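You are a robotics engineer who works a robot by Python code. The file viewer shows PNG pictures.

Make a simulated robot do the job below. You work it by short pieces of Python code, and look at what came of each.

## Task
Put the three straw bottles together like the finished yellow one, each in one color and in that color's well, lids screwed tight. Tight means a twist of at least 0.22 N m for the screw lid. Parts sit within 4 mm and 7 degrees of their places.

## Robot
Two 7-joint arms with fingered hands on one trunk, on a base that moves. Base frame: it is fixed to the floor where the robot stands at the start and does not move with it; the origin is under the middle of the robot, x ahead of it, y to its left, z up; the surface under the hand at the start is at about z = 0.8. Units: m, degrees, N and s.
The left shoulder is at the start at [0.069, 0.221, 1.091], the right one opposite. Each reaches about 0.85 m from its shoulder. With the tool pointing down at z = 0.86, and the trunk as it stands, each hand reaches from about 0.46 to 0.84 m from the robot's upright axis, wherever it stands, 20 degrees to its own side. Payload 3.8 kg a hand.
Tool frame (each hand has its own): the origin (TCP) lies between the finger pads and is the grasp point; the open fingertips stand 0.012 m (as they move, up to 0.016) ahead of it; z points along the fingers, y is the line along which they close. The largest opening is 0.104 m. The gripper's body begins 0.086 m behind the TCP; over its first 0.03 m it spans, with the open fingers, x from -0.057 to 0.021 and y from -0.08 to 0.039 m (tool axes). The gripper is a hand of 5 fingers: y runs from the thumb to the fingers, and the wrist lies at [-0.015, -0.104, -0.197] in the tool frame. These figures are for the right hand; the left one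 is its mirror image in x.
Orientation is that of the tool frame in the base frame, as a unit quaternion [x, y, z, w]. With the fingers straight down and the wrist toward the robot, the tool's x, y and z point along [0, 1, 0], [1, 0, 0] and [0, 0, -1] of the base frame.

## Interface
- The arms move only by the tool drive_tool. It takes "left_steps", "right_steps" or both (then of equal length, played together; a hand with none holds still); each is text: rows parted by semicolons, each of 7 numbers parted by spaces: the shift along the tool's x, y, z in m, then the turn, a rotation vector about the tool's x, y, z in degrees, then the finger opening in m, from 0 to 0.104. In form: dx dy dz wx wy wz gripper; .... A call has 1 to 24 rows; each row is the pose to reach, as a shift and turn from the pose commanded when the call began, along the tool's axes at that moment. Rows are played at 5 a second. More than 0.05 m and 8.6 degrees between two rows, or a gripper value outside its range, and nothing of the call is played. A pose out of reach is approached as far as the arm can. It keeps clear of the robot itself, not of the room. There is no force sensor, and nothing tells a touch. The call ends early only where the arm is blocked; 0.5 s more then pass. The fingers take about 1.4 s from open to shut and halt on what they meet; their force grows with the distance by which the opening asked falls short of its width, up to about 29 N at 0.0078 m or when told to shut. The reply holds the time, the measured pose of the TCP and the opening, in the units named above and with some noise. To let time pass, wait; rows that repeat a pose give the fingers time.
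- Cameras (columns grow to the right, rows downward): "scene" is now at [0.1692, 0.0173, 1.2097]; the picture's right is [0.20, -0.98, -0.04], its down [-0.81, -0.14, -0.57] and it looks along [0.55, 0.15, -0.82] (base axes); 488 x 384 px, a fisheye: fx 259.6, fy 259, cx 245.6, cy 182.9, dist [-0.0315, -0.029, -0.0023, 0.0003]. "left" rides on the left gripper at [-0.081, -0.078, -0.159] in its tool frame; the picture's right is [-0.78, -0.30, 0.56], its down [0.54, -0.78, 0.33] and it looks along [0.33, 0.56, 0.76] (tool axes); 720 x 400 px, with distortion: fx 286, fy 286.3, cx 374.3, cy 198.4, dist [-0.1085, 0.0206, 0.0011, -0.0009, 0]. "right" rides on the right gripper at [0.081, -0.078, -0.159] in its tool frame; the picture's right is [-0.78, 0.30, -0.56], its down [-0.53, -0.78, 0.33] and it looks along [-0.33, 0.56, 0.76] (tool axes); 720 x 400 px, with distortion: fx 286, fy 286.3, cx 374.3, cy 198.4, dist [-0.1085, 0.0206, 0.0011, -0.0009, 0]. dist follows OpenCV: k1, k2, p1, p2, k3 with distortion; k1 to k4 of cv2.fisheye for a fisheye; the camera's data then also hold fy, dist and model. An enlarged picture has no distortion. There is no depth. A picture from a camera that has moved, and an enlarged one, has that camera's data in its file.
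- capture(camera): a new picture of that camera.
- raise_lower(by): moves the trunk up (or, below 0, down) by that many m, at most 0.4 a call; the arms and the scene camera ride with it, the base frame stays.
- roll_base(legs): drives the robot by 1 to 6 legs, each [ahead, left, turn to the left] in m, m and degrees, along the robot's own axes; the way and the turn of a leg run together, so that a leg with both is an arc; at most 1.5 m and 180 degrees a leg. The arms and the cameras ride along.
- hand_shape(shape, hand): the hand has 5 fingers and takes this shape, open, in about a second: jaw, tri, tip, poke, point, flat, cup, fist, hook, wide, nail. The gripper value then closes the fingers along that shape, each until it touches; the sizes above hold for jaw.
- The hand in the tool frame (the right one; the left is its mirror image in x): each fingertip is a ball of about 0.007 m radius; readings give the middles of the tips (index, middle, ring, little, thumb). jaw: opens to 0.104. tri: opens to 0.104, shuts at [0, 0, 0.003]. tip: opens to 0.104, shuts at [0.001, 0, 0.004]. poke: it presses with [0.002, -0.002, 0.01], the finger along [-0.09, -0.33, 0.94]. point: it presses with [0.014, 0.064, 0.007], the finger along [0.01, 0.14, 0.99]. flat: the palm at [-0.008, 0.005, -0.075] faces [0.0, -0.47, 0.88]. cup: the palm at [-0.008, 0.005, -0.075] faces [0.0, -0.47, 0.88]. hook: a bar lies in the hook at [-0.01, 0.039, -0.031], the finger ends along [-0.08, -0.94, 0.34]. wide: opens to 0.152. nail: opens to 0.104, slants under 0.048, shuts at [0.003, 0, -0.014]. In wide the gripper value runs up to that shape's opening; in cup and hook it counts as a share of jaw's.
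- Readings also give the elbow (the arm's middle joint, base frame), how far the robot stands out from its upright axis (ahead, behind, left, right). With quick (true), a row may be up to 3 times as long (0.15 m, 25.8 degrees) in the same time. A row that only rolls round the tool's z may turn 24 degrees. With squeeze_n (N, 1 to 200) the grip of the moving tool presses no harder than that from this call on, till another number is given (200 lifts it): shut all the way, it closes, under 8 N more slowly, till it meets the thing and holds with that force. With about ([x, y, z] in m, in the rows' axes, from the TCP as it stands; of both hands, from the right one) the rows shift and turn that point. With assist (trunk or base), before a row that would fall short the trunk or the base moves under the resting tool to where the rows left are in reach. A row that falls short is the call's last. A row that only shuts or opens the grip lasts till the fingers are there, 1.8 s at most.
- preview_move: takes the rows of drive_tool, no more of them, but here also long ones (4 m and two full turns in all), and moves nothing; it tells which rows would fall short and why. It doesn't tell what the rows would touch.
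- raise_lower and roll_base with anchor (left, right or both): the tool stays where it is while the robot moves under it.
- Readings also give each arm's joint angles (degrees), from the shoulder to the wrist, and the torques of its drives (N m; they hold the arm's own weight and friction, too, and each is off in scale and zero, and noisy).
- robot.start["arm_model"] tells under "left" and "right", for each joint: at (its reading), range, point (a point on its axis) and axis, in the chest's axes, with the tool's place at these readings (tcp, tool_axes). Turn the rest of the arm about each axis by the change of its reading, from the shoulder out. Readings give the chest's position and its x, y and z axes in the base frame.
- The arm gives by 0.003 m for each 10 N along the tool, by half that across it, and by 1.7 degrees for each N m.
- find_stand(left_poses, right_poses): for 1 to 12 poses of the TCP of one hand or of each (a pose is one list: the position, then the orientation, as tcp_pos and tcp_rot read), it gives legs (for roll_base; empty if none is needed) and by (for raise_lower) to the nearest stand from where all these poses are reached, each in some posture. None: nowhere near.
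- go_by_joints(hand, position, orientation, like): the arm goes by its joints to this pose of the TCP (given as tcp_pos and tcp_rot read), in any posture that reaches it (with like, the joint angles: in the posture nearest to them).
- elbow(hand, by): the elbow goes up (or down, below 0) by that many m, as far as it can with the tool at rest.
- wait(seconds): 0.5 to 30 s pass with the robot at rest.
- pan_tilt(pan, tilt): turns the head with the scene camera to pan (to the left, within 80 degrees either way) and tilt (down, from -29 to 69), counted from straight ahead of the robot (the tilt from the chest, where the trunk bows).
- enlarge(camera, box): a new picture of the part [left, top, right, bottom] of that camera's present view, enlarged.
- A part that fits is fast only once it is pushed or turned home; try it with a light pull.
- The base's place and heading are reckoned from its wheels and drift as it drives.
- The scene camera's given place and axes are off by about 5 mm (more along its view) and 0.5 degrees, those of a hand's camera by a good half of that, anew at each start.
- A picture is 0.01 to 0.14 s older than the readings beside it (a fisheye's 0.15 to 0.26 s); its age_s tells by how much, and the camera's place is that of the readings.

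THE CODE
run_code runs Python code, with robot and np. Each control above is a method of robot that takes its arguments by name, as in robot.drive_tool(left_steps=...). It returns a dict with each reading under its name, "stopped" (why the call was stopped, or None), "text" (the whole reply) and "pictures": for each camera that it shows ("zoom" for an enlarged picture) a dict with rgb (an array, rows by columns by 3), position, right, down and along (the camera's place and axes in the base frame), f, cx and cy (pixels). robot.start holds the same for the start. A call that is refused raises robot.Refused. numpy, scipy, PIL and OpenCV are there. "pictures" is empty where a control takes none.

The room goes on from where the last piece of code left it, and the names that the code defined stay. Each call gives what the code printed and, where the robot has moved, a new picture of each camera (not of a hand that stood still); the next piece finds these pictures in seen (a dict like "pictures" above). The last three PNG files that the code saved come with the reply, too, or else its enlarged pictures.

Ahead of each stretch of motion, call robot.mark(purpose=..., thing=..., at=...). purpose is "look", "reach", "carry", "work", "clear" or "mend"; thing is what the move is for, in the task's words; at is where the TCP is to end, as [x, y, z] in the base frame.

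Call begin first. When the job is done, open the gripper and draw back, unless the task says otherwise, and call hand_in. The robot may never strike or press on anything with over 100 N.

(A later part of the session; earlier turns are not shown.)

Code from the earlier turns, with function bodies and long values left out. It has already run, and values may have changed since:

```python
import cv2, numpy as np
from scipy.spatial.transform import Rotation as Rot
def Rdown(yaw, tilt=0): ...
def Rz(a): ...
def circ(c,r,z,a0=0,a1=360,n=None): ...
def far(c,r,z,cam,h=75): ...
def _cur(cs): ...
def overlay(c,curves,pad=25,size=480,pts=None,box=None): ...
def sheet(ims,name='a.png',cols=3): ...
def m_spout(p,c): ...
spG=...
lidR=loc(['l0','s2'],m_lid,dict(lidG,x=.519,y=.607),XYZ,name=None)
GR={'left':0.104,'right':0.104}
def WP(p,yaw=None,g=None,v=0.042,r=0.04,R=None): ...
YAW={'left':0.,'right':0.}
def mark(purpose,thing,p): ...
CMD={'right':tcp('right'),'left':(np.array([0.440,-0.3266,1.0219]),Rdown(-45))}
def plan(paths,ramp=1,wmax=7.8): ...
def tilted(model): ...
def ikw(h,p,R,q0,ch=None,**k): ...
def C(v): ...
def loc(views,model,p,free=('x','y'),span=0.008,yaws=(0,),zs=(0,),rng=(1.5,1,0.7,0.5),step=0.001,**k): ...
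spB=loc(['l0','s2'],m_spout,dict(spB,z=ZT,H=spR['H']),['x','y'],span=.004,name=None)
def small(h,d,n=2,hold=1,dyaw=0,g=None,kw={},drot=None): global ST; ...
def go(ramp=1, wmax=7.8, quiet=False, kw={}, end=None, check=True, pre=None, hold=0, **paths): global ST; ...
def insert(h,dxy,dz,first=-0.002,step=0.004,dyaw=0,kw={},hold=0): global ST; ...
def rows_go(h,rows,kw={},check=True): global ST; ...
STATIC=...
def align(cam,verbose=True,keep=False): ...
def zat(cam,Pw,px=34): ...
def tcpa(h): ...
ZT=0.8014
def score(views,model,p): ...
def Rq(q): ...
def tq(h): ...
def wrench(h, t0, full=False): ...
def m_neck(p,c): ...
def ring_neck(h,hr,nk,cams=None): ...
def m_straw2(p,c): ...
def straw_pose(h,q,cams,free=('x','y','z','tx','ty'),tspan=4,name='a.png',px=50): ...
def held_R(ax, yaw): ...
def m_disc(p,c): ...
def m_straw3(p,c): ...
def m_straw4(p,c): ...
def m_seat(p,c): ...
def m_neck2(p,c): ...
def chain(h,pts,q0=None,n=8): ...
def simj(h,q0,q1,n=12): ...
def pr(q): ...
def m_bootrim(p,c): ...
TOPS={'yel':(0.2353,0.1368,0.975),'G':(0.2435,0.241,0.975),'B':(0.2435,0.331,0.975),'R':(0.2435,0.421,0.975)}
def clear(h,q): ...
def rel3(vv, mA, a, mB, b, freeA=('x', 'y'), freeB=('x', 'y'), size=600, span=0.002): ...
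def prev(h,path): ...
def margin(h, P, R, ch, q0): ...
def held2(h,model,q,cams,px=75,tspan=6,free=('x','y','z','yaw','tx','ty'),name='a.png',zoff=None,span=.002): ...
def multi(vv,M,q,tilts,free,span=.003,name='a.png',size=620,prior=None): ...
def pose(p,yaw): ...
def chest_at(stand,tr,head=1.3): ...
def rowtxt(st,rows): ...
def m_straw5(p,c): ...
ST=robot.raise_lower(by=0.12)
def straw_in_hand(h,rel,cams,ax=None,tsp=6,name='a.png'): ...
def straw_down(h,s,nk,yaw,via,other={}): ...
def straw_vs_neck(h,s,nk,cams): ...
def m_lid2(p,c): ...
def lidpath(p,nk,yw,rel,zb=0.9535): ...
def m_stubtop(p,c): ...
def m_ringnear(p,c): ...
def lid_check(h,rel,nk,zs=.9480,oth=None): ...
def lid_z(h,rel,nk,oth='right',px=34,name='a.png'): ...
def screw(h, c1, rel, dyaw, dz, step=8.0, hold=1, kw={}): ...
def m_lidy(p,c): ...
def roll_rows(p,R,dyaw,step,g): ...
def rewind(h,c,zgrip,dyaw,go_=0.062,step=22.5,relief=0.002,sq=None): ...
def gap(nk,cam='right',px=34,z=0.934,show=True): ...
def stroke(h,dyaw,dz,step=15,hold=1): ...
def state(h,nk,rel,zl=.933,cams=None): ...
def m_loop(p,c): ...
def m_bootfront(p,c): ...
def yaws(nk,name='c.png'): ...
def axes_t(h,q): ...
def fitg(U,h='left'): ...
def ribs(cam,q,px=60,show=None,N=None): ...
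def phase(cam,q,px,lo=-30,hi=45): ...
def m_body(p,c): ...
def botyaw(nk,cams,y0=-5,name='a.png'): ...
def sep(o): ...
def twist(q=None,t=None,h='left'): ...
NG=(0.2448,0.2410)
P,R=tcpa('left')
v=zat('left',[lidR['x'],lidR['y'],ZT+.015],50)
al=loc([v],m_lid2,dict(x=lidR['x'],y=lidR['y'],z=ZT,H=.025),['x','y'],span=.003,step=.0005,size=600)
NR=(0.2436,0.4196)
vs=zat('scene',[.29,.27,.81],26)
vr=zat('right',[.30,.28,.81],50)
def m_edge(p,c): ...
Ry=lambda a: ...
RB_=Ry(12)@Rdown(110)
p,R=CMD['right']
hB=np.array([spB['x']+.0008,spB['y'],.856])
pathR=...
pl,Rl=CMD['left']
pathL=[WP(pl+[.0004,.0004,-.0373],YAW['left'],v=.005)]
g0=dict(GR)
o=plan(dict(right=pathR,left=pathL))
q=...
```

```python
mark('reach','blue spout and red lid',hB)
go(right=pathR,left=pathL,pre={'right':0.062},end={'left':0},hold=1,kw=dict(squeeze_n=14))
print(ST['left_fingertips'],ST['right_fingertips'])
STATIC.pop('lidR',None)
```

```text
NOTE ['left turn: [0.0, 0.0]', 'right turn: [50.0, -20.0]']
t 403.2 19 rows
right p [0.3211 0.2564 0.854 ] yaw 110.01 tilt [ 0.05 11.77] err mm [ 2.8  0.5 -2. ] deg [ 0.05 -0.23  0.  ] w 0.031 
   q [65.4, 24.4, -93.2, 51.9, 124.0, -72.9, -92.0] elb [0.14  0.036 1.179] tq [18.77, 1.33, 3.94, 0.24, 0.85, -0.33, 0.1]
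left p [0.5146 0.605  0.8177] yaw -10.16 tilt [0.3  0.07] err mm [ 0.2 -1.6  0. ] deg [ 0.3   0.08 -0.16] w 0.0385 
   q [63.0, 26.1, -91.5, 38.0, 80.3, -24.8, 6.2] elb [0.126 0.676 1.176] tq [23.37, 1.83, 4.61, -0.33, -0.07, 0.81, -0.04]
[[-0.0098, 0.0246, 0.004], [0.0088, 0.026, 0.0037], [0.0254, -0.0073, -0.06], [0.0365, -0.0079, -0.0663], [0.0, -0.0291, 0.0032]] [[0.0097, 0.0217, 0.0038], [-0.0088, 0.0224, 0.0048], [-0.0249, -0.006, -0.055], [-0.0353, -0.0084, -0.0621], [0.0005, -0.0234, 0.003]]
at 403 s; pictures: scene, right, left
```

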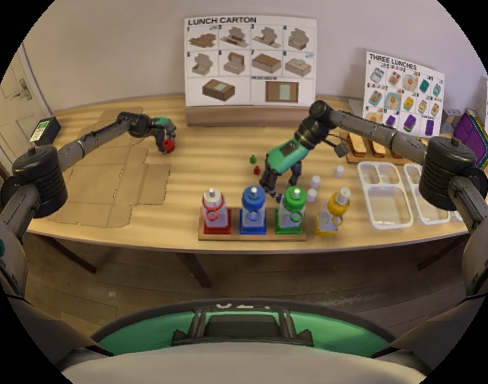

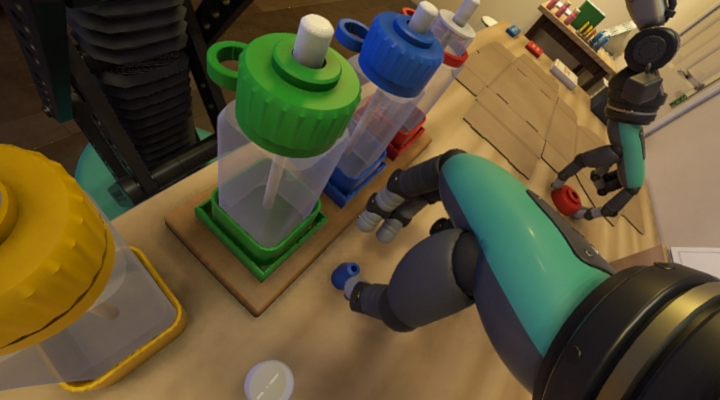

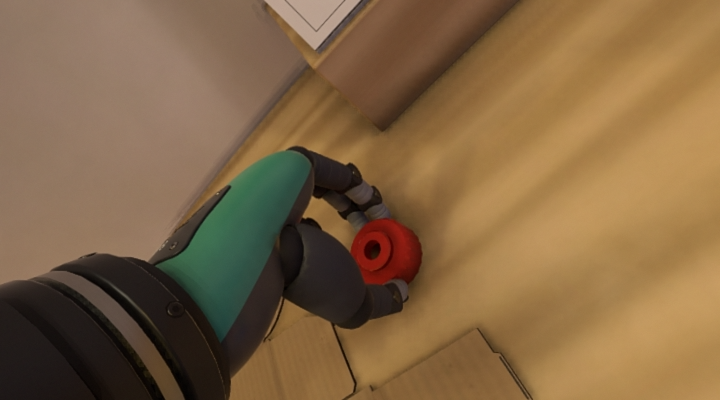

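```python
align('right');align('scene')
P,R=tcpa('right')
v=zat('right',[spB['x'],spB['y'],ZT+.015],30)
s=loc([v],m_spout,spB,['x','y'],span=.004,step=.0005,size=600,name=None);ims=list(s['_ims'])
print('tcpa',P,'CMD',CMD['right'][0],'spout-tcp',np.array([s['x'],s['y'],ZT])-P)
for nm,nk in (('G',NG),('B',(0.2451,0.3307))):
    vv=[zat('right',[*nk,.945],75 if nm=='G' else 50),zat('scene',[*nk,.945],22)]
    a=multi(vv,tilted(m_lid2),dict(x=nk[0],y=nk[1],z=.931,H=.025),[(0,0)],['x','y','z','tx','ty'],name=None,prior=dict(tx=2,ty=2,z=.003),size=600);pr({k:a[k] for k in('x','y','z','tx','ty')})
    st=loc(vv,lambda p,c:[circ([p['x'],p['y']],.0047,p['z'],n=30),far([p['x'],p['y']],.006,p['z']-.0013,c,80)],dict(x=a['x'],y=a['y'],z=.9705),['x','y','z'],span=.001,step=.0005,zs=(-.001,0,.001),name=None,quiet=True,rng=(.7,.5))
    print(nm,'stub top %.4f %.4f %.4f  over lid bottom %.1f mm'%(st['x'],st['y'],st['z'],(st['z']-a['z'])*1e3));ims+=a['_ims']
    globals()['LID'+nm]=a;globals()['STUB'+nm]=st
sheet(ims,cols=3)
```

```text
align right mm [-0.91 -3.65 -0.5 ] deg [ 0.12   0.002 -0.007] nA 0 {'spR': 1.0, 'spB': 0.0, 'cap2': 0.1}
align scene mm [-0.3  -0.59  0.49] deg [-0.04  -0.067 -0.117] nA 81 {'spG': 0.3, 'spR': 0.3, 'spB': 0.3, 'yel2': 0.4, 'cap0': 0.4, 'cap1': 0.1, 'cap2': 0.1}
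{'x': 0.3176, 'y': 0.2556} n 102 med mm 0.07
tcpa [0.3177 0.2578 0.856 ] CMD [0.3184 0.2558 0.856 ] spout-tcp [-0.0001 -0.0022 -0.0546]
{'x': 0.243, 'y': 0.2408, 'z': 0.9313, 'tx': 0.3335, 'ty': 0.2597}
G stub top 0.2424 0.2414 0.9708  over lid bottom 39.4 mm
{'x': 0.2444, 'y': 0.3305, 'z': 0.9314, 'tx': 0.4555, 'ty': -0.0471}
B stub top 0.2446 0.3307 0.9715  over lid bottom 40.1 mm
at 403 s; pictures: a.png
```

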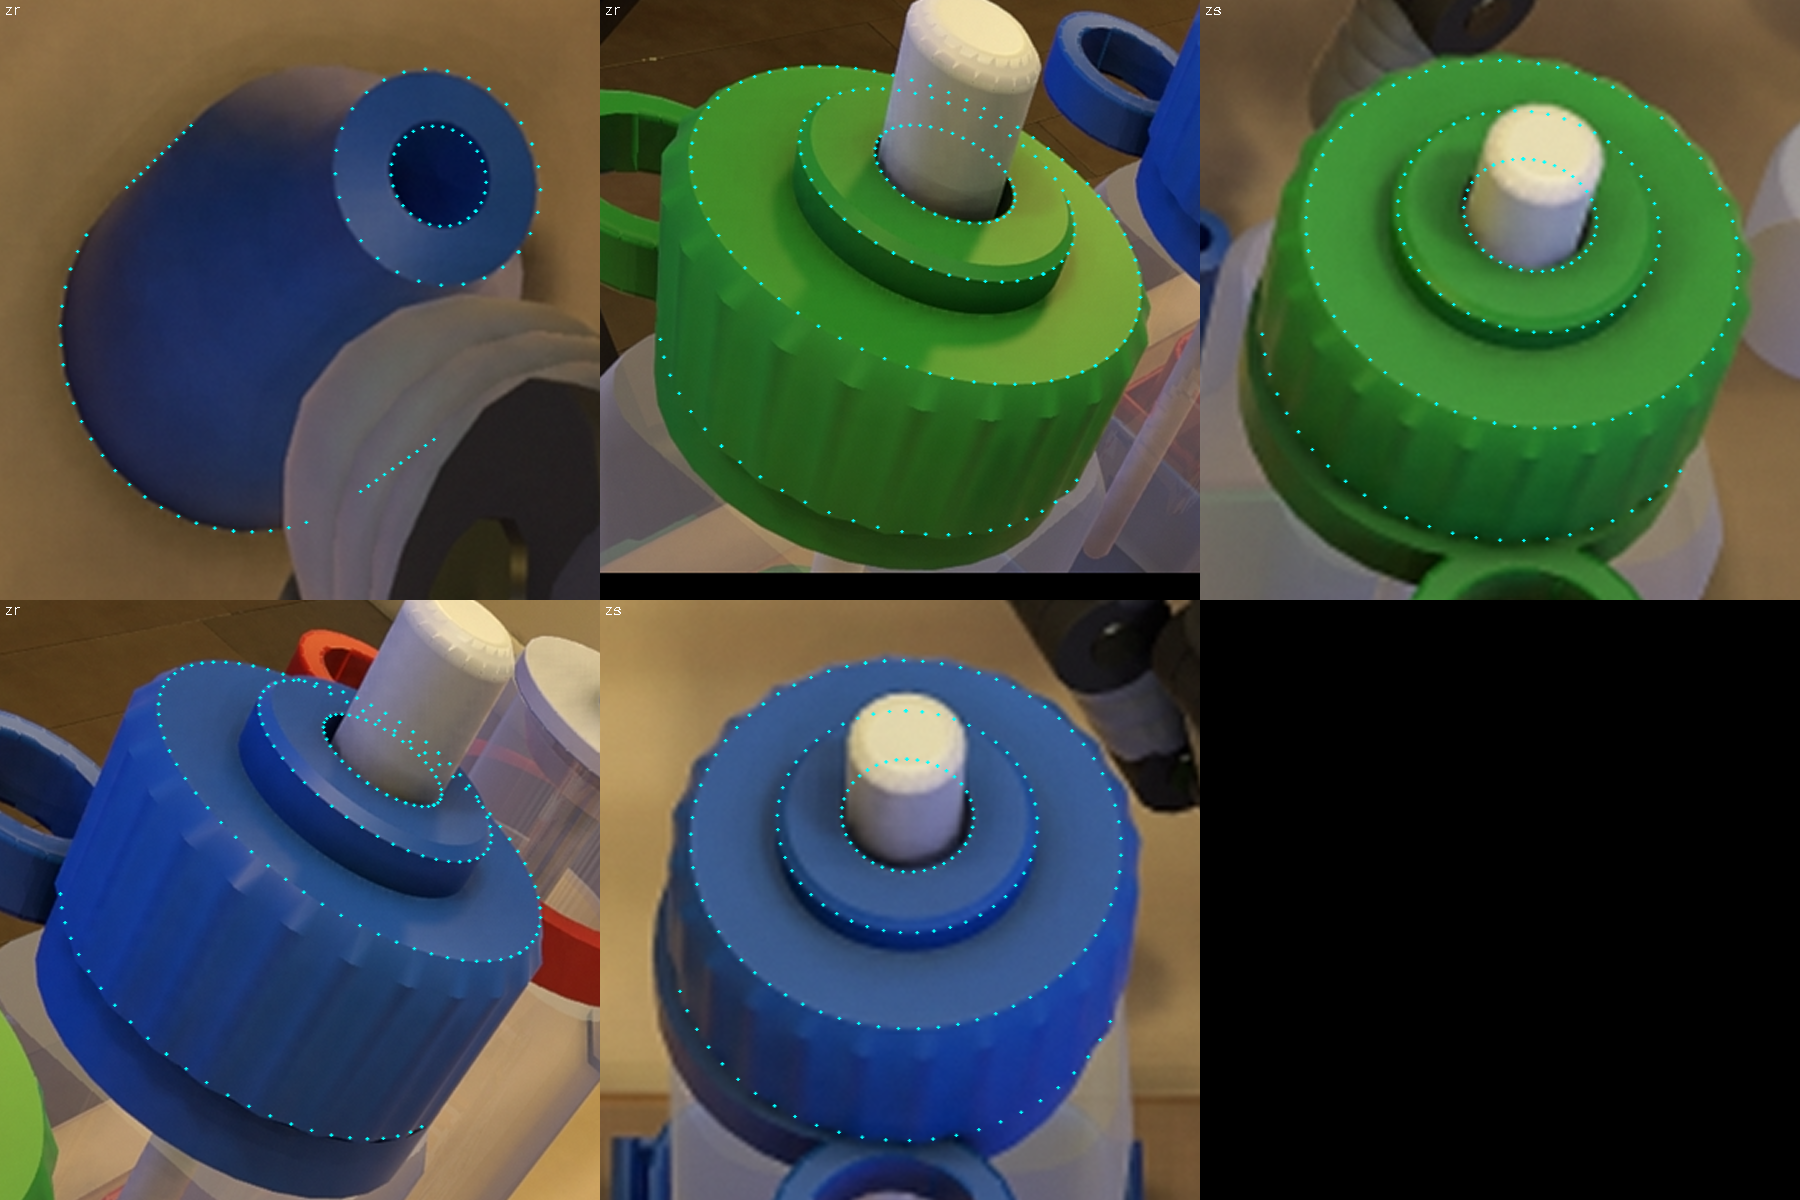

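```python
p,R=CMD['right'];d=np.array([.0015,-.002,0])
mark('reach','blue spout',p+d+[0,0,-.0385])
rows=[(p+d*min(1,k/2)+[0,0,z],R,GR['right']) for k,z in enumerate((-.008,-.018,-.027,-.034,-.0385),1)]
rows+=[rows[-1],(rows[-1][0],R,0)]
rows_go('right',rows,dict(squeeze_n=12));print(ST['right_fingertips'])
STATIC.pop('spB',None)
align('right');align('scene',False)
P,R=tcpa('right');print('tcpa',P)
qB=held2('right',m_spout,dict(spB,x=P[0]-.0005,y=P[1]-.001,z=ZT,tx=0,ty=0),('right','scene'),px=35,tspan=8,free=('x','y','z','tx','ty'))
```

```text
NOTE ['right turn: [50.0, -10.0]']
t 405.8 read [0.3195 0.2529 0.8185]
right p [0.3194 0.2538 0.8183] yaw 109.95 tilt [ 0.13 11.79] err mm [-0.5  0.   0.8] deg [ 0.12 -0.21 -0.06] w 0.0104 
   q [61.6, 19.3, -92.0, 41.6, 123.5, -73.7, -97.8] elb [0.143 0.062 1.158] tq [18.49, 1.0, 3.02, 0.07, 0.81, -0.43, 0.19]
[[0.0087, 0.0109, 0.0043], [-0.0091, 0.0144, 0.0044], [-0.0248, -0.0077, -0.0565], [-0.0356, -0.0077, -0.0634], [-0.0003, -0.0137, 0.0028]]
align right mm [-0.67 -0.65  1.94] deg [ 0.055 -0.084 -0.012] nA 0 {'spG': 0.2, 'spR': 5.5, 'cap2': 0.1}
tcpa [0.3181 0.255  0.8168]
{'x': 0.318, 'y': 0.2547, 'z': 0.8004, 'tx': 0.6972, 'ty': -0.2786} n 163 med mm 0.12
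rel [-0.0029 -0.0014  0.016 ] axis in tool [ 0.2012  0.0621 -0.9776] dyaw -110.02
at 406 s; pictures: scene, right, a.png
```

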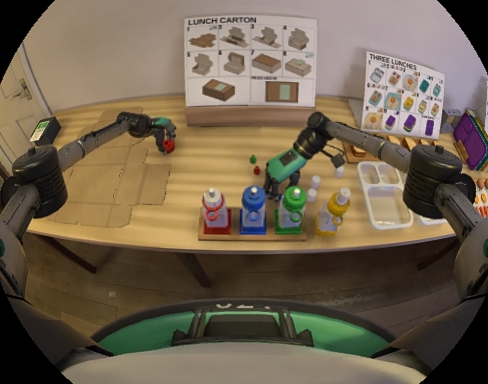

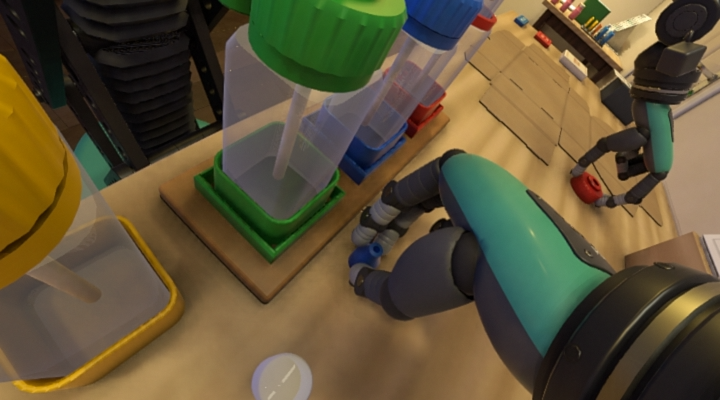

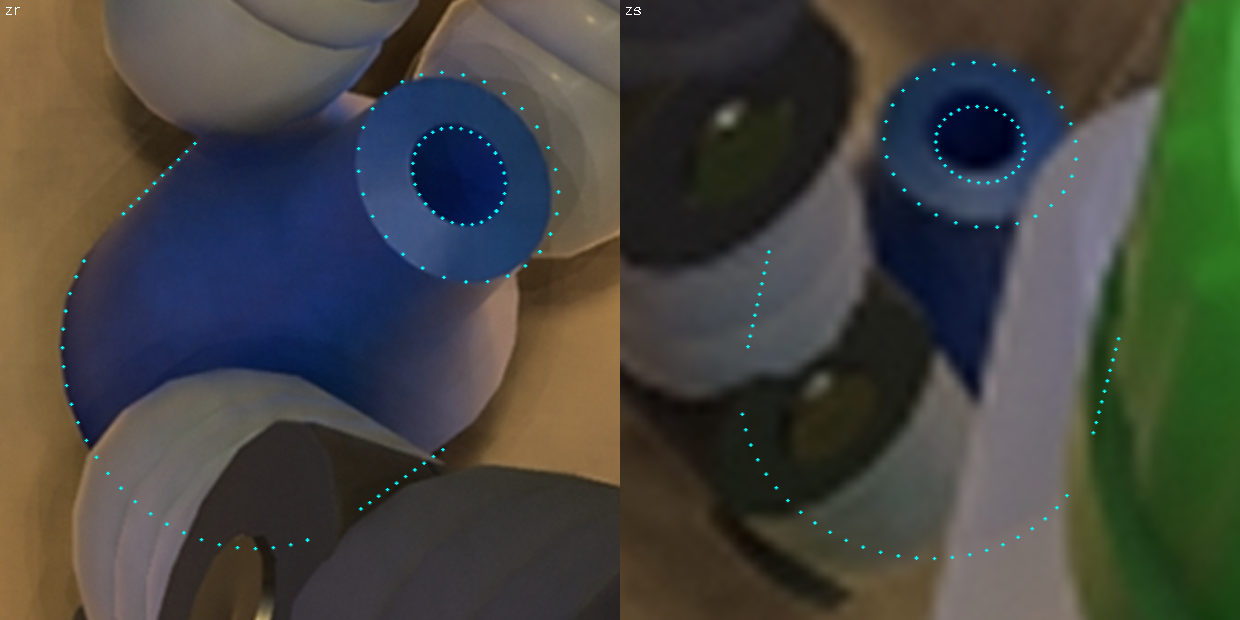

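```python
p,R=CMD['right'];relB=qB['rel']
yw=95;Rn=Rz(np.radians(yw-110))@R
tp=np.array([STUBB['x'],STUBB['y'],.9765])-Rn@relB
path=[WP(p+[0,0,.02],110,R=R,v=.012,r=.005),WP(p+[0,.002,.10],110,R=R,r=.02),WP([.312,.265,1.005],106,R=Rz(np.radians(-4))@R,r=.035),WP(tp+[.006,-.006,.03],yw,R=Rn,r=.012),WP(tp,yw,R=Rn,v=.012)]
o=plan(dict(right=path))
for r in o['right'][1]:print(np.round(r[0],3),round(r[3]))
mark('carry','blue spout',tp)
go(right=path);print(ST['right_fingertips'])
```

```text
[0.32  0.254 0.823] 110
[0.32  0.254 0.835] 110
[0.32  0.255 0.873] 110
[0.32  0.256 0.913] 110
[0.317 0.26  0.953] 108
[0.31  0.267 0.992] 106
[0.287 0.29  1.012] 101
[0.259 0.317 1.021] 96
[0.248 0.328 1.009] 95
[0.246 0.33  0.998] 95
[0.245 0.331 0.993] 95
  NOTE ['right turn: [190.0, -140.0]']
t 408.5 11 rows
right p [0.2444 0.3284 0.9929] yaw 95.11 tilt [ 3.25 11.57] err mm [-0.4 -2.6  0.1] deg [ 0.17 -0.03  0.09] w 0.0102 
   q [79.6, 42.5, -96.6, 100.2, 118.0, -53.2, -48.7] elb [ 0.123 -0.045  1.253] tq [16.28, 0.5, 6.23, -0.32, 0.74, 0.19, 0.07]
[[0.0093, 0.0102, 0.0039], [-0.0087, 0.0135, 0.0024], [-0.025, -0.005, -0.0649], [-0.0369, -0.0062, -0.0697], [0.0007, -0.0132, 0.0031]]
at 409 s; pictures: scene, right
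```

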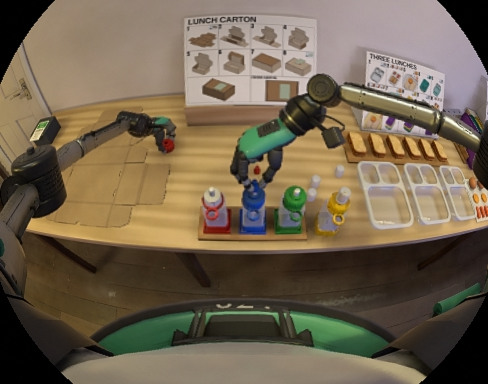

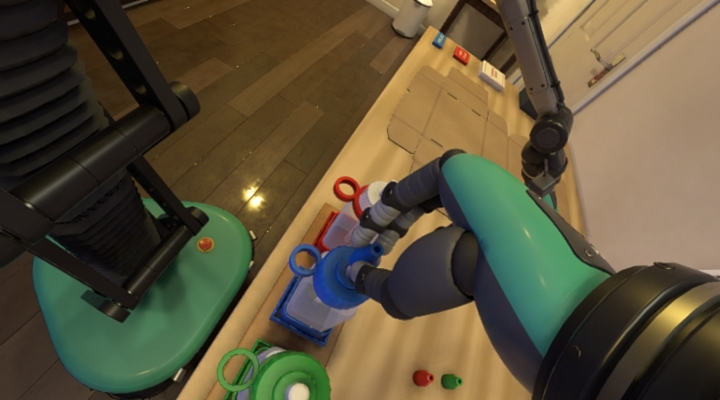

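```python
LIDG={k:v for k,v in LIDG.items() if k!='_ims'};LIDB={k:v for k,v in LIDB.items() if k!='_ims'}
STATIC['LIDG']=m_lid2;STATIC['LIDB']=m_lid2
align('right');align('scene')
P,R=tcpa('right');o=P+R@relB;print('pred',o)
vv=[zat('right',o+[0,0,.003],50),zat('scene',o+[0,0,0],16)]
M=tilted(m_spout);q=dict(spB,x=o[0],y=o[1],z=o[2],tx=0,ty=0);q.pop('_ims',None)
q=multi(vv,M,q,[(a,b) for a in(-4,0,4) for b in(-4,0,4)],['x','y','z','tx','ty'],name=None,prior=dict(z=.002,tx=8,ty=8));pr({k:q[k] for k in('x','y','z','tx','ty')})
l=loc(vv,m_lid2,LIDB,['x','y','z'],span=.002,step=.0005,name=None,prior=dict(z=.001))
sheet([overlay(C(v),list(M(q,C(v)))+list(_cur(m_lid2(l,C(v)))),size=900,pad=20) for v in vv])
```

```text
align right mm [-0.35 -1.18  0.67] deg [ 0.087 -0.023 -0.011] nA 0 {'spG': 0.1, 'spR': 0.1}
align scene mm [-0.35 -0.6   0.24] deg [-0.049 -0.056 -0.107] nA 77 {'spG': 0.5, 'spR': 0.4, 'yel2': 0.3, 'cap0': 0.4, 'cap1': 0.2, 'cap2': 0.2, 'LIDG': 0.2, 'LIDB': 0.2}
pred [0.2432 0.3295 0.9766]
{'x': 0.2437, 'y': 0.3311, 'z': 0.9747, 'tx': 1.3494, 'ty': 0.1449}
{'x': 0.2449, 'y': 0.3304, 'z': 0.9307} n 291 med mm 0.10
at 409 s; pictures: a.png
```

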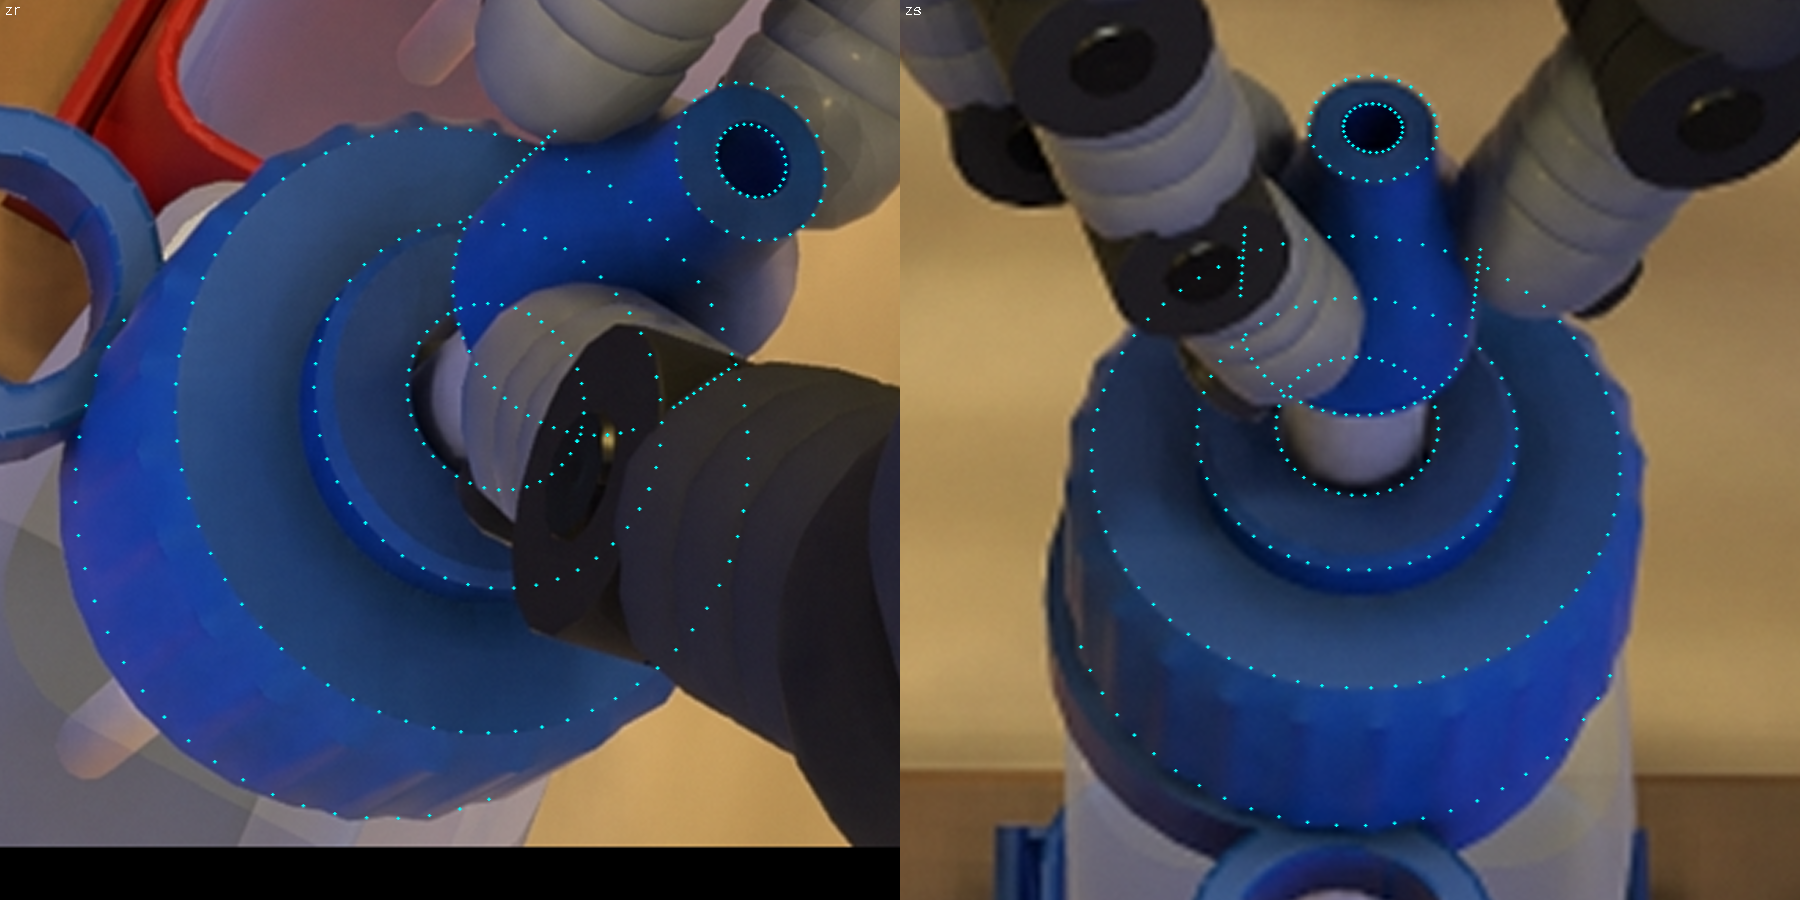

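```python
d=rel3(vv,M,q,m_lid2,l)
t0=tq('right')
mark('carry','blue spout',CMD['right'][0]+[0,0,-.018])
insert('right',-d[:2]*.9,-0.011,first=-0.001,step=0.003)
wrench('right',t0);print(ST['right_fingertips'])
def sp_check(h,q,L,name='a.png',model=m_spout,dz=0,px=50,zo=.003):
    align(h,False);align('scene',False)
    o=np.array([q['x'],q['y'],q['z']+dz])
    vv=[zat(h,o+[0,0,zo],px),zat('scene',o+[0,0,0],16)]
    M=tilted(model);q=dict(q,z=o[2]);q.pop('_ims',None)
    best=None
    for z in(-.003,0,.003):
        a=multi(vv,M,dict(q,z=o[2]+z),[(q.get('tx',0),q.get('ty',0)),(0,0)],['x','y','z','tx','ty'],name=None,prior=dict(z=.004,tx=8,ty=8));s=score(vv,M,a)
        if best is None or s>best[0]:best=(s,a)
    q=best[1];pr({k:q[k] for k in('x','y','z','tx','ty')})
    l=loc(vv,m_lid2,L,['x','y','z'],span=.002,step=.0005,name=None,prior=dict(z=.001))
    P,R=tcpa(h);q['rel']=R.T@(np.array([q['x'],q['y'],q['z']])-P);print('rel',q['rel'],'over lid: %.1f %.1f %.1f mm'%((q['x']-l['x'])*1e3,(q['y']-l['y'])*1e3,(q['z']-l['z']-.0252)*1e3))
    sheet([overlay(C(v),list(M(q,C(v)))+list(_cur(m_lid2(l,C(v)))),size=800,pad=20) for v in vv],name);return q,l,vv
q2,l2,vv=sp_check('right',q,LIDB,dz=-.010)
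```

```text
zr A 0.2438 0.3311 B 0.2450 0.3304 A-B [-1.2  0.7] slope [0.25 0.57]
zs A 0.2436 0.3311 B 0.2447 0.3304 A-B [-1.   0.8] slope [ 0.67 -0.04]
A-B mm [-1.1  0.7] dz 44.0 res [ 0.1  0.1 -0.1 -0.1]
  NOTE ['right turn: [190.0, -140.0]']
t 410.0 read [0.2457 0.3282 0.9836]
right p [0.2468 0.3285 0.9829] yaw 95.17 tilt [ 3.33 11.67] err mm [ 0.9 -1.8  1. ] deg [0.25 0.07 0.14] w 0.0089 
   q [78.4, 41.9, -96.5, 98.9, 117.7, -52.9, -49.7] elb [ 0.123 -0.045  1.246] tq [14.94, 0.59, 5.24, -0.43, 0.35, 0.3, 0.11]
F [ 0.6  1.  -3.8] M [-0.06  0.04 -0.06]
[[0.0095, 0.0087, 0.0038], [-0.0087, 0.0135, 0.0024], [-0.0259, -0.0045, -0.065], [-0.0369, -0.0062, -0.0697], [-0.0014, -0.013, 0.0025]]
{'x': 0.2471, 'y': 0.331, 'z': 0.9629, 'tx': 1.8574, 'ty': 0.0819}
{'x': 0.2444, 'y': 0.3307, 'z': 0.9314} n 266 med mm 0.09
rel [-0.0047 -0.0009  0.0195] over lid: 2.6 0.2 6.3 mm
at 410 s; pictures: scene, right, a.png
```

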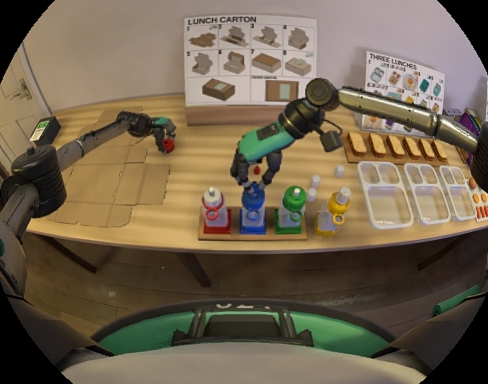

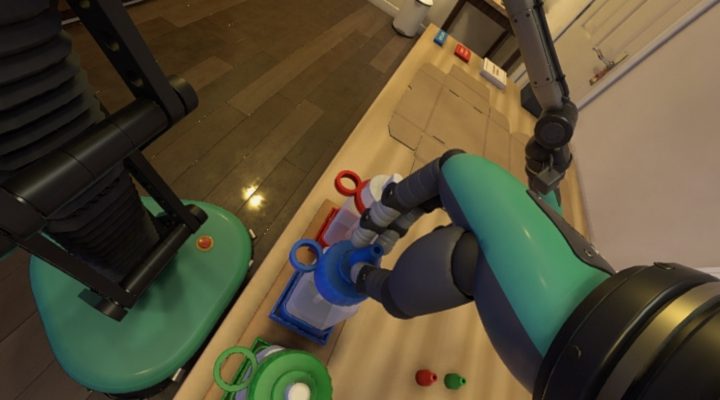

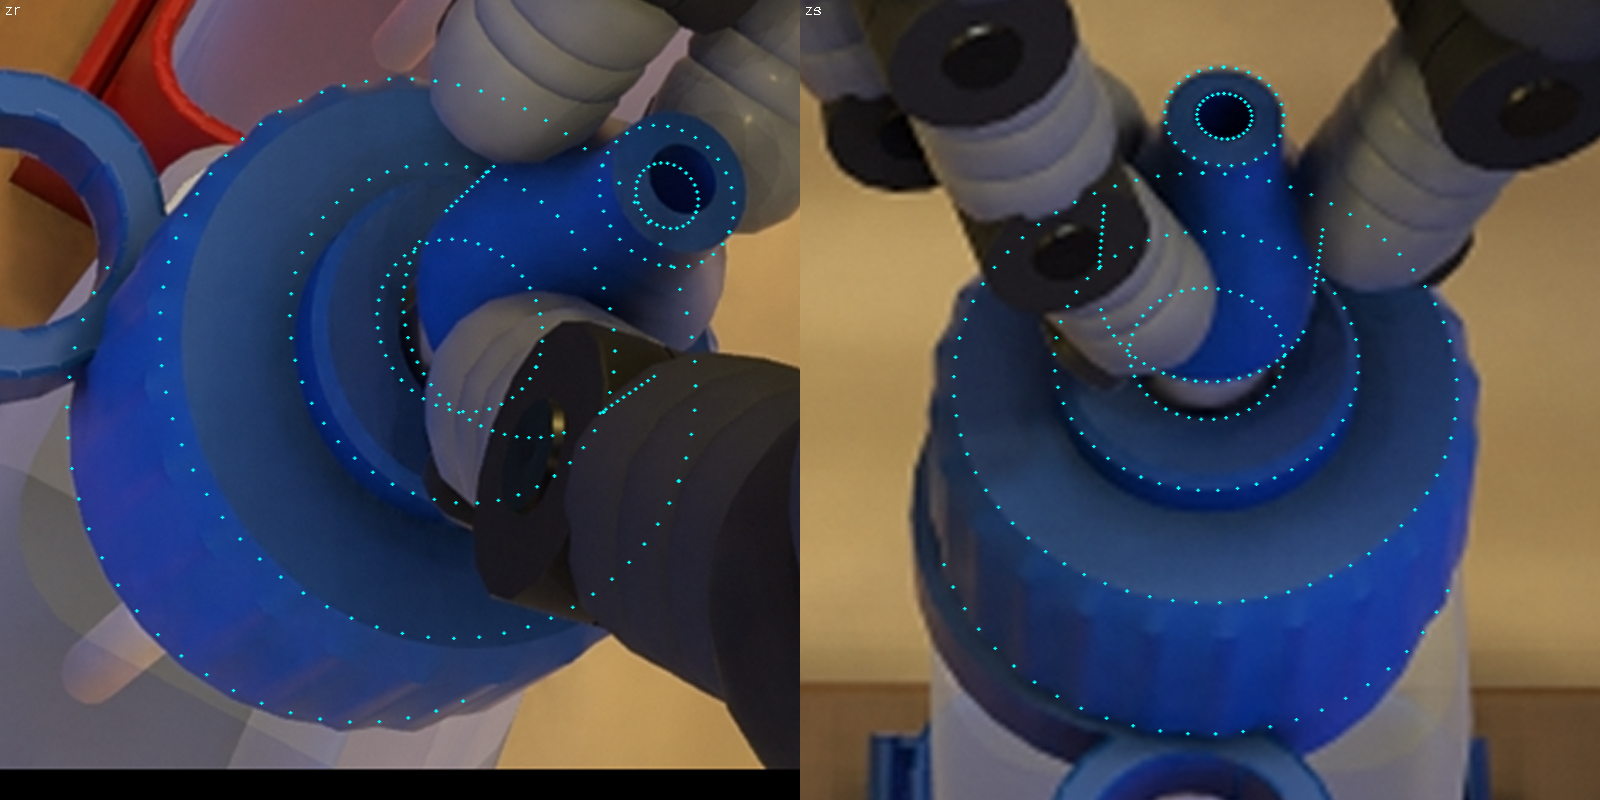

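```python
def sp_rel(h,q,L,z,model=m_spout,px=50,zo=.003,name='a.png',span=.003):
    o=np.array([L['x'],L['y'],z]);vv=[zat(h,o+[0,0,zo],px),zat('scene',o,16)]
    q=dict(q,x=o[0],y=o[1],z=z);q.pop('_ims',None)
    return rel3(vv,tilted(model),q,m_lid2,L,span=span,size=800)
d=sp_rel('right',dict(q,tx=1,ty=0),LIDB,.9665);print('over boss %.1f'%((d[2]-.0252)*1e3))
```

```text
zr A 0.2467 0.3300 B 0.2462 0.3308 A-B [ 0.5 -0.9] slope [0.25 0.57]
zs A 0.2448 0.3308 B 0.2444 0.3307 A-B [0.3 0. ] slope [ 0.66 -0.03]
A-B mm [ 0.8 -0.2] dz 34.2 res [ 0.1  0.2 -0.1 -0.2]
over boss 9.0
at 410 s; pictures: a.png
```

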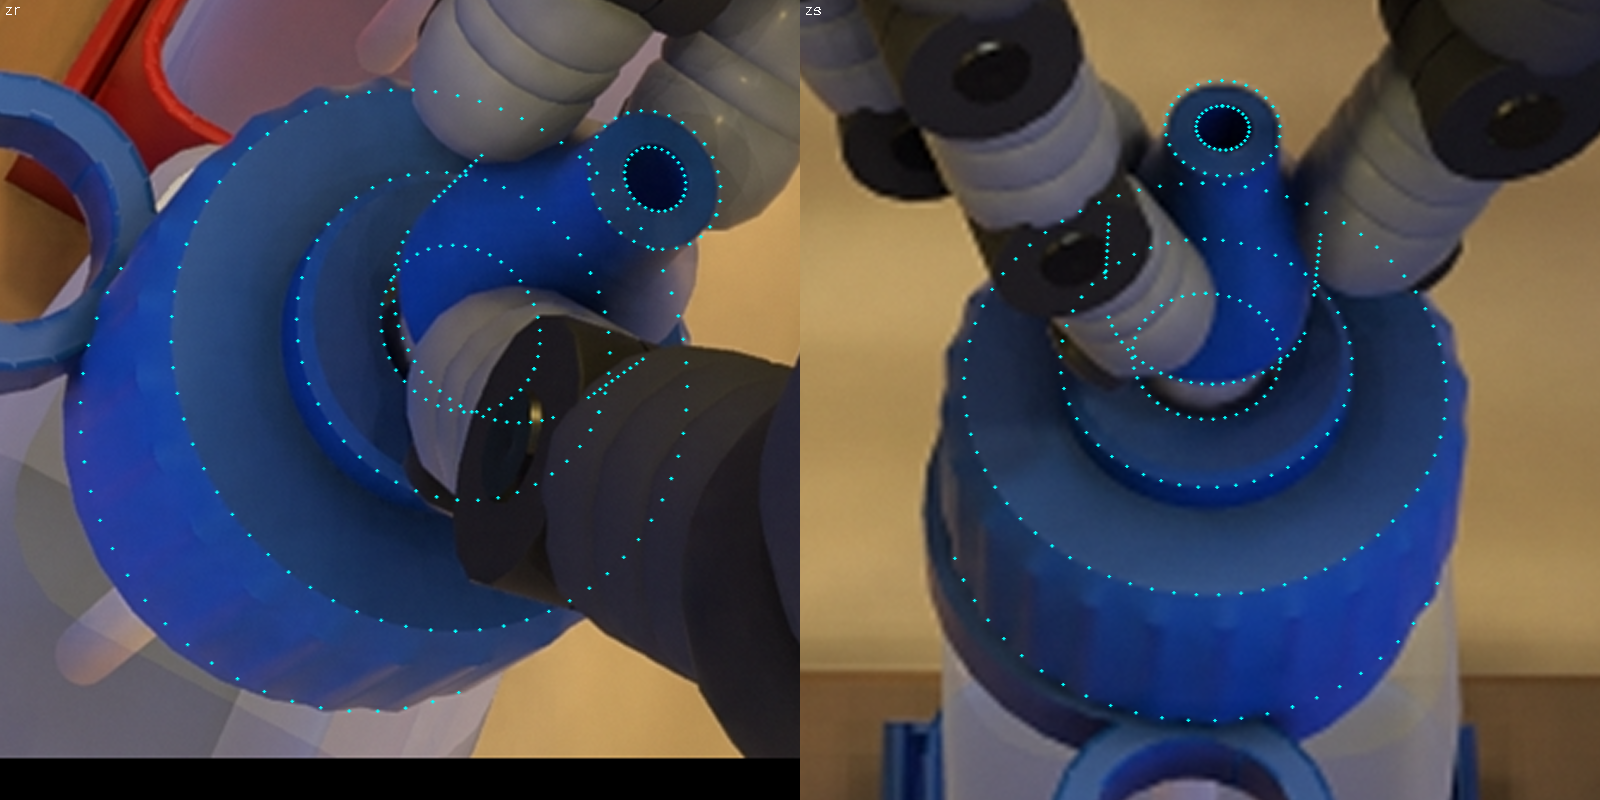

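```python
mark('work','blue spout',CMD['right'][0]+[0,0,-.011])
insert('right',(-.0007,.0002),-0.011,first=-0.003,step=0.003,hold=1)
wrench('right',t0);print(ST['right_fingertips'])
align('right',False);align('scene',False)
d=sp_rel('right',dict(q,tx=0,ty=0),LIDB,.9585);print('over boss %.1f'%((d[2]-.0252)*1e3))
```

```text
NOTE ['right turn: [190.0, -140.0]']
t 411.2 read [0.2464 0.3293 0.973 ]
right p [0.2473 0.3286 0.9753] yaw 95.15 tilt [ 3.37 11.48] err mm [ 2.2 -1.9  4.4] deg [ 0.29 -0.11  0.12] w 0.0091 
   q [77.4, 41.6, -96.6, 98.2, 117.2, -52.4, -50.4] elb [ 0.123 -0.043  1.244] tq [14.06, 0.76, 3.87, -0.48, -0.02, 0.16, 0.03]
F [ 0.4  1.  -6.9] M [-0.07  0.   -0.04]
[[0.0095, 0.0087, 0.0038], [-0.0087, 0.0135, 0.0024], [-0.0259, -0.0045, -0.065], [-0.0369, -0.0062, -0.0697], [0.0002, -0.0126, 0.0031]]
zr A 0.2449 0.3298 B 0.2446 0.3304 A-B [ 0.3 -0.6] slope [0.25 0.57]
zs A 0.2446 0.3306 B 0.2443 0.3307 A-B [ 0.3 -0.1] slope [ 0.65 -0.03]
A-B mm [ 0.6 -0.2] dz 26.5 res [ 0.1  0.1 -0.1 -0.1]
over boss 1.3
at 411 s; pictures: scene, right, a.png
```

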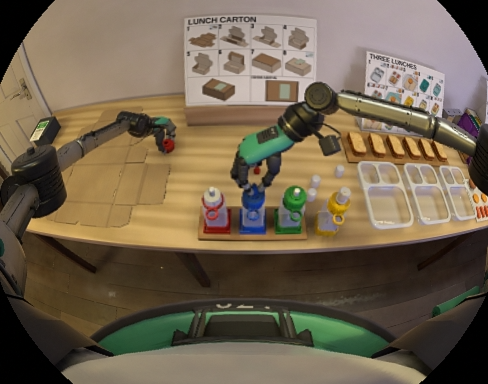

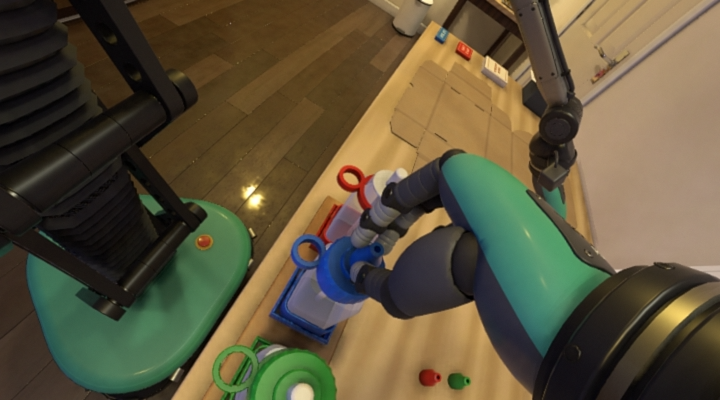

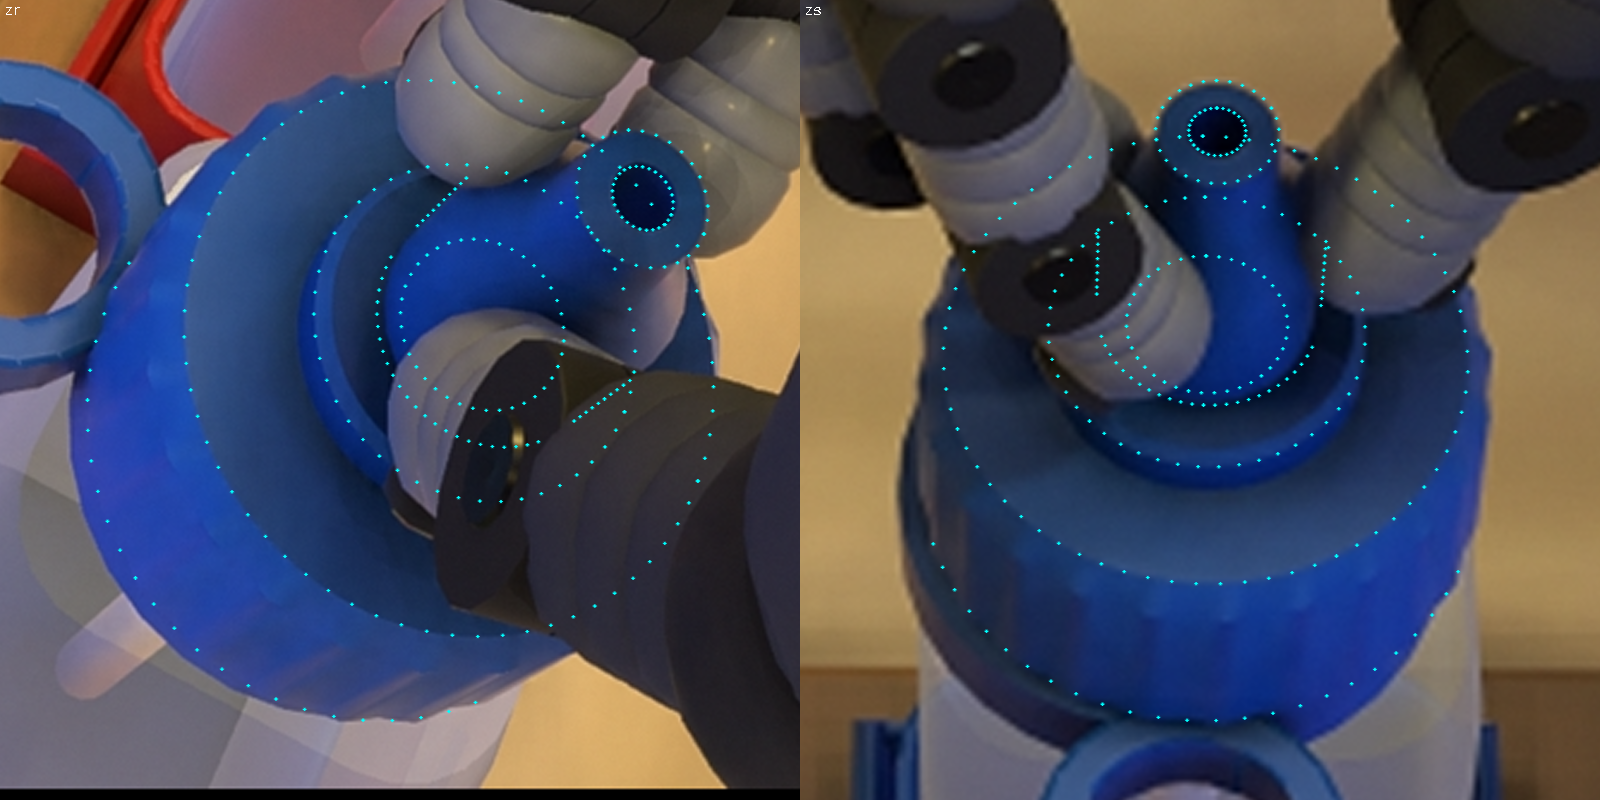

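```python
small('right',(-.0005,0,-.004),n=2,hold=1)
wrench('right',t0);print(ST['right_fingertips'])
align('right',False);align('scene',False)
d=sp_rel('right',dict(q,tx=0,ty=0),LIDB,.958);print('over boss %.1f'%((d[2]-.0252)*1e3))
```

```text
NOTE ['right turn: [190.0, -140.0]']
t 412.1 read [0.2464 0.3298 0.9743]
right p [0.2453 0.3293 0.9747] yaw 95.04 tilt [ 3.37 11.5 ] err mm [ 0.7 -1.2  7.9] deg [ 0.27 -0.09  0.01] w 0.009 
   q [77.5, 41.1, -97.6, 97.6, 117.9, -51.6, -51.2] elb [ 0.123 -0.041  1.245] tq [13.18, 0.98, 2.61, -0.93, -0.37, 0.17, -0.06]
F [  0.7   1.2 -10.2] M [-0.04 -0.01 -0.04]
[[0.0095, 0.0087, 0.0038], [-0.0087, 0.0135, 0.0024], [-0.0259, -0.0045, -0.065], [-0.0369, -0.0062, -0.0697], [0.0002, -0.0126, 0.0031]]
zr A 0.2448 0.3311 B 0.2447 0.3315 A-B [ 0.2 -0.4] slope [0.25 0.58]
zs A 0.2443 0.3317 B 0.2445 0.3314 A-B [-0.2  0.3] slope [ 0.65 -0.03]
A-B mm [0.4 0.2] dz 25.7 res [-0.   0.1  0.  -0.1]
over boss 0.5
at 412 s; pictures: scene, a.png
```

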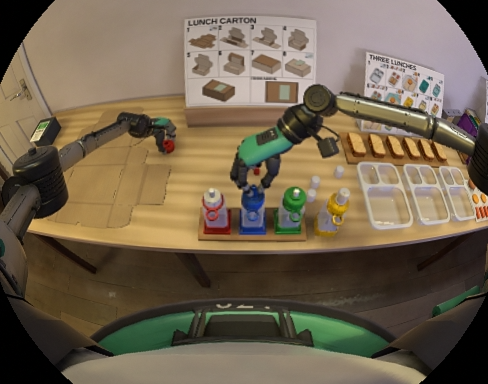

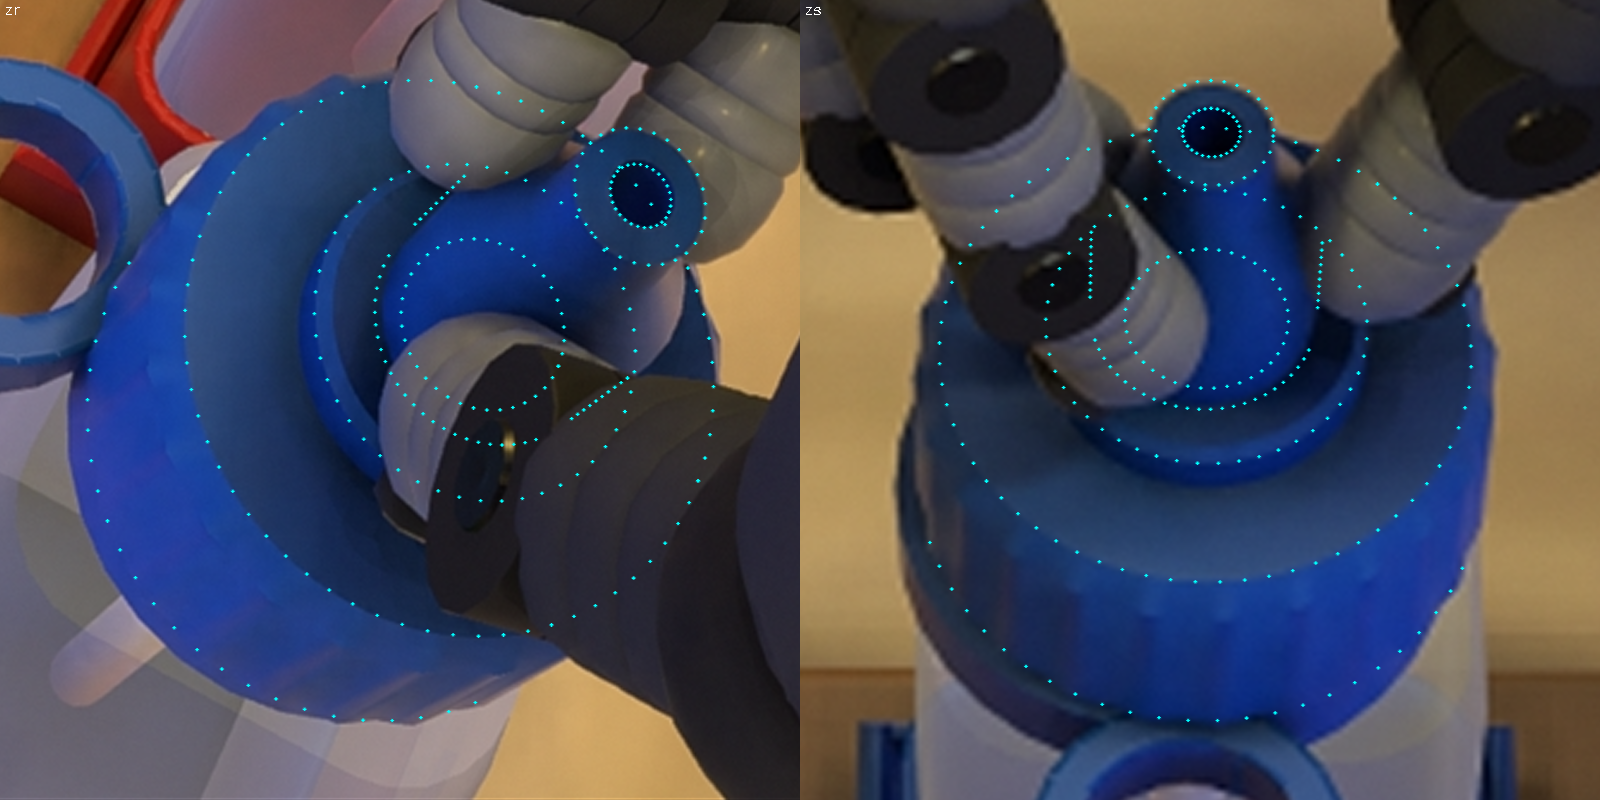

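```python
vs0=zat('scene',[.2445,.331,.90],30)
small('right',(0,0,.0115),n=3,hold=1)
wrench('right',t0);print(ST['right_fingertips'])
align('right',False);align('scene',False)
d=sp_rel('right',dict(q,tx=0,ty=0),LIDB,.958,span=.004);print('over boss %.1f'%((d[2]-.0252)*1e3))
vs1=zat('scene',[.2445,.331,.90],30)
sheet([overlay(C(v),m_lid2(LIDB,C(v))+m_bootfront(dict(x=.2445,y=.331,z=.8128,yaw=0),C(v)),size=800,pad=60) for v in(vs0,vs1)],'b.png')
```

```text
NOTE ['right turn: [190.0, -140.0]']
t 413.1 read [0.2442 0.3296 0.9796]
right p [0.2451 0.3289 0.9784] yaw 95.09 tilt [ 3.32 11.61] err mm [ 0.4 -1.6  0.1] deg [0.23 0.01 0.06] w 0.0089 
   q [78.1, 41.6, -97.3, 98.7, 117.6, -52.0, -50.1] elb [ 0.122 -0.044  1.248] tq [16.74, 0.76, 6.56, 0.16, 0.92, 0.23, 0.15]
F [-0.2  0.1  1.2] M [-0.01  0.02 -0.03]
[[0.0095, 0.0087, 0.0038], [-0.0094, 0.0126, 0.004], [-0.0259, -0.0045, -0.065], [-0.0369, -0.0062, -0.0697], [0.0002, -0.0126, 0.0031]]
zr A 0.2453 0.3325 B 0.2447 0.3324 A-B [0.6 0. ] slope [0.25 0.57]
zs A 0.2455 0.3315 B 0.2452 0.3313 A-B [0.4 0.3] slope [ 0.65 -0.03]
A-B mm [0.7 0.2] dz 26.2 res [-0.1 -0.   0.1  0. ]
over boss 1.0
at 413 s; pictures: scene, right, a.png, b.png
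```

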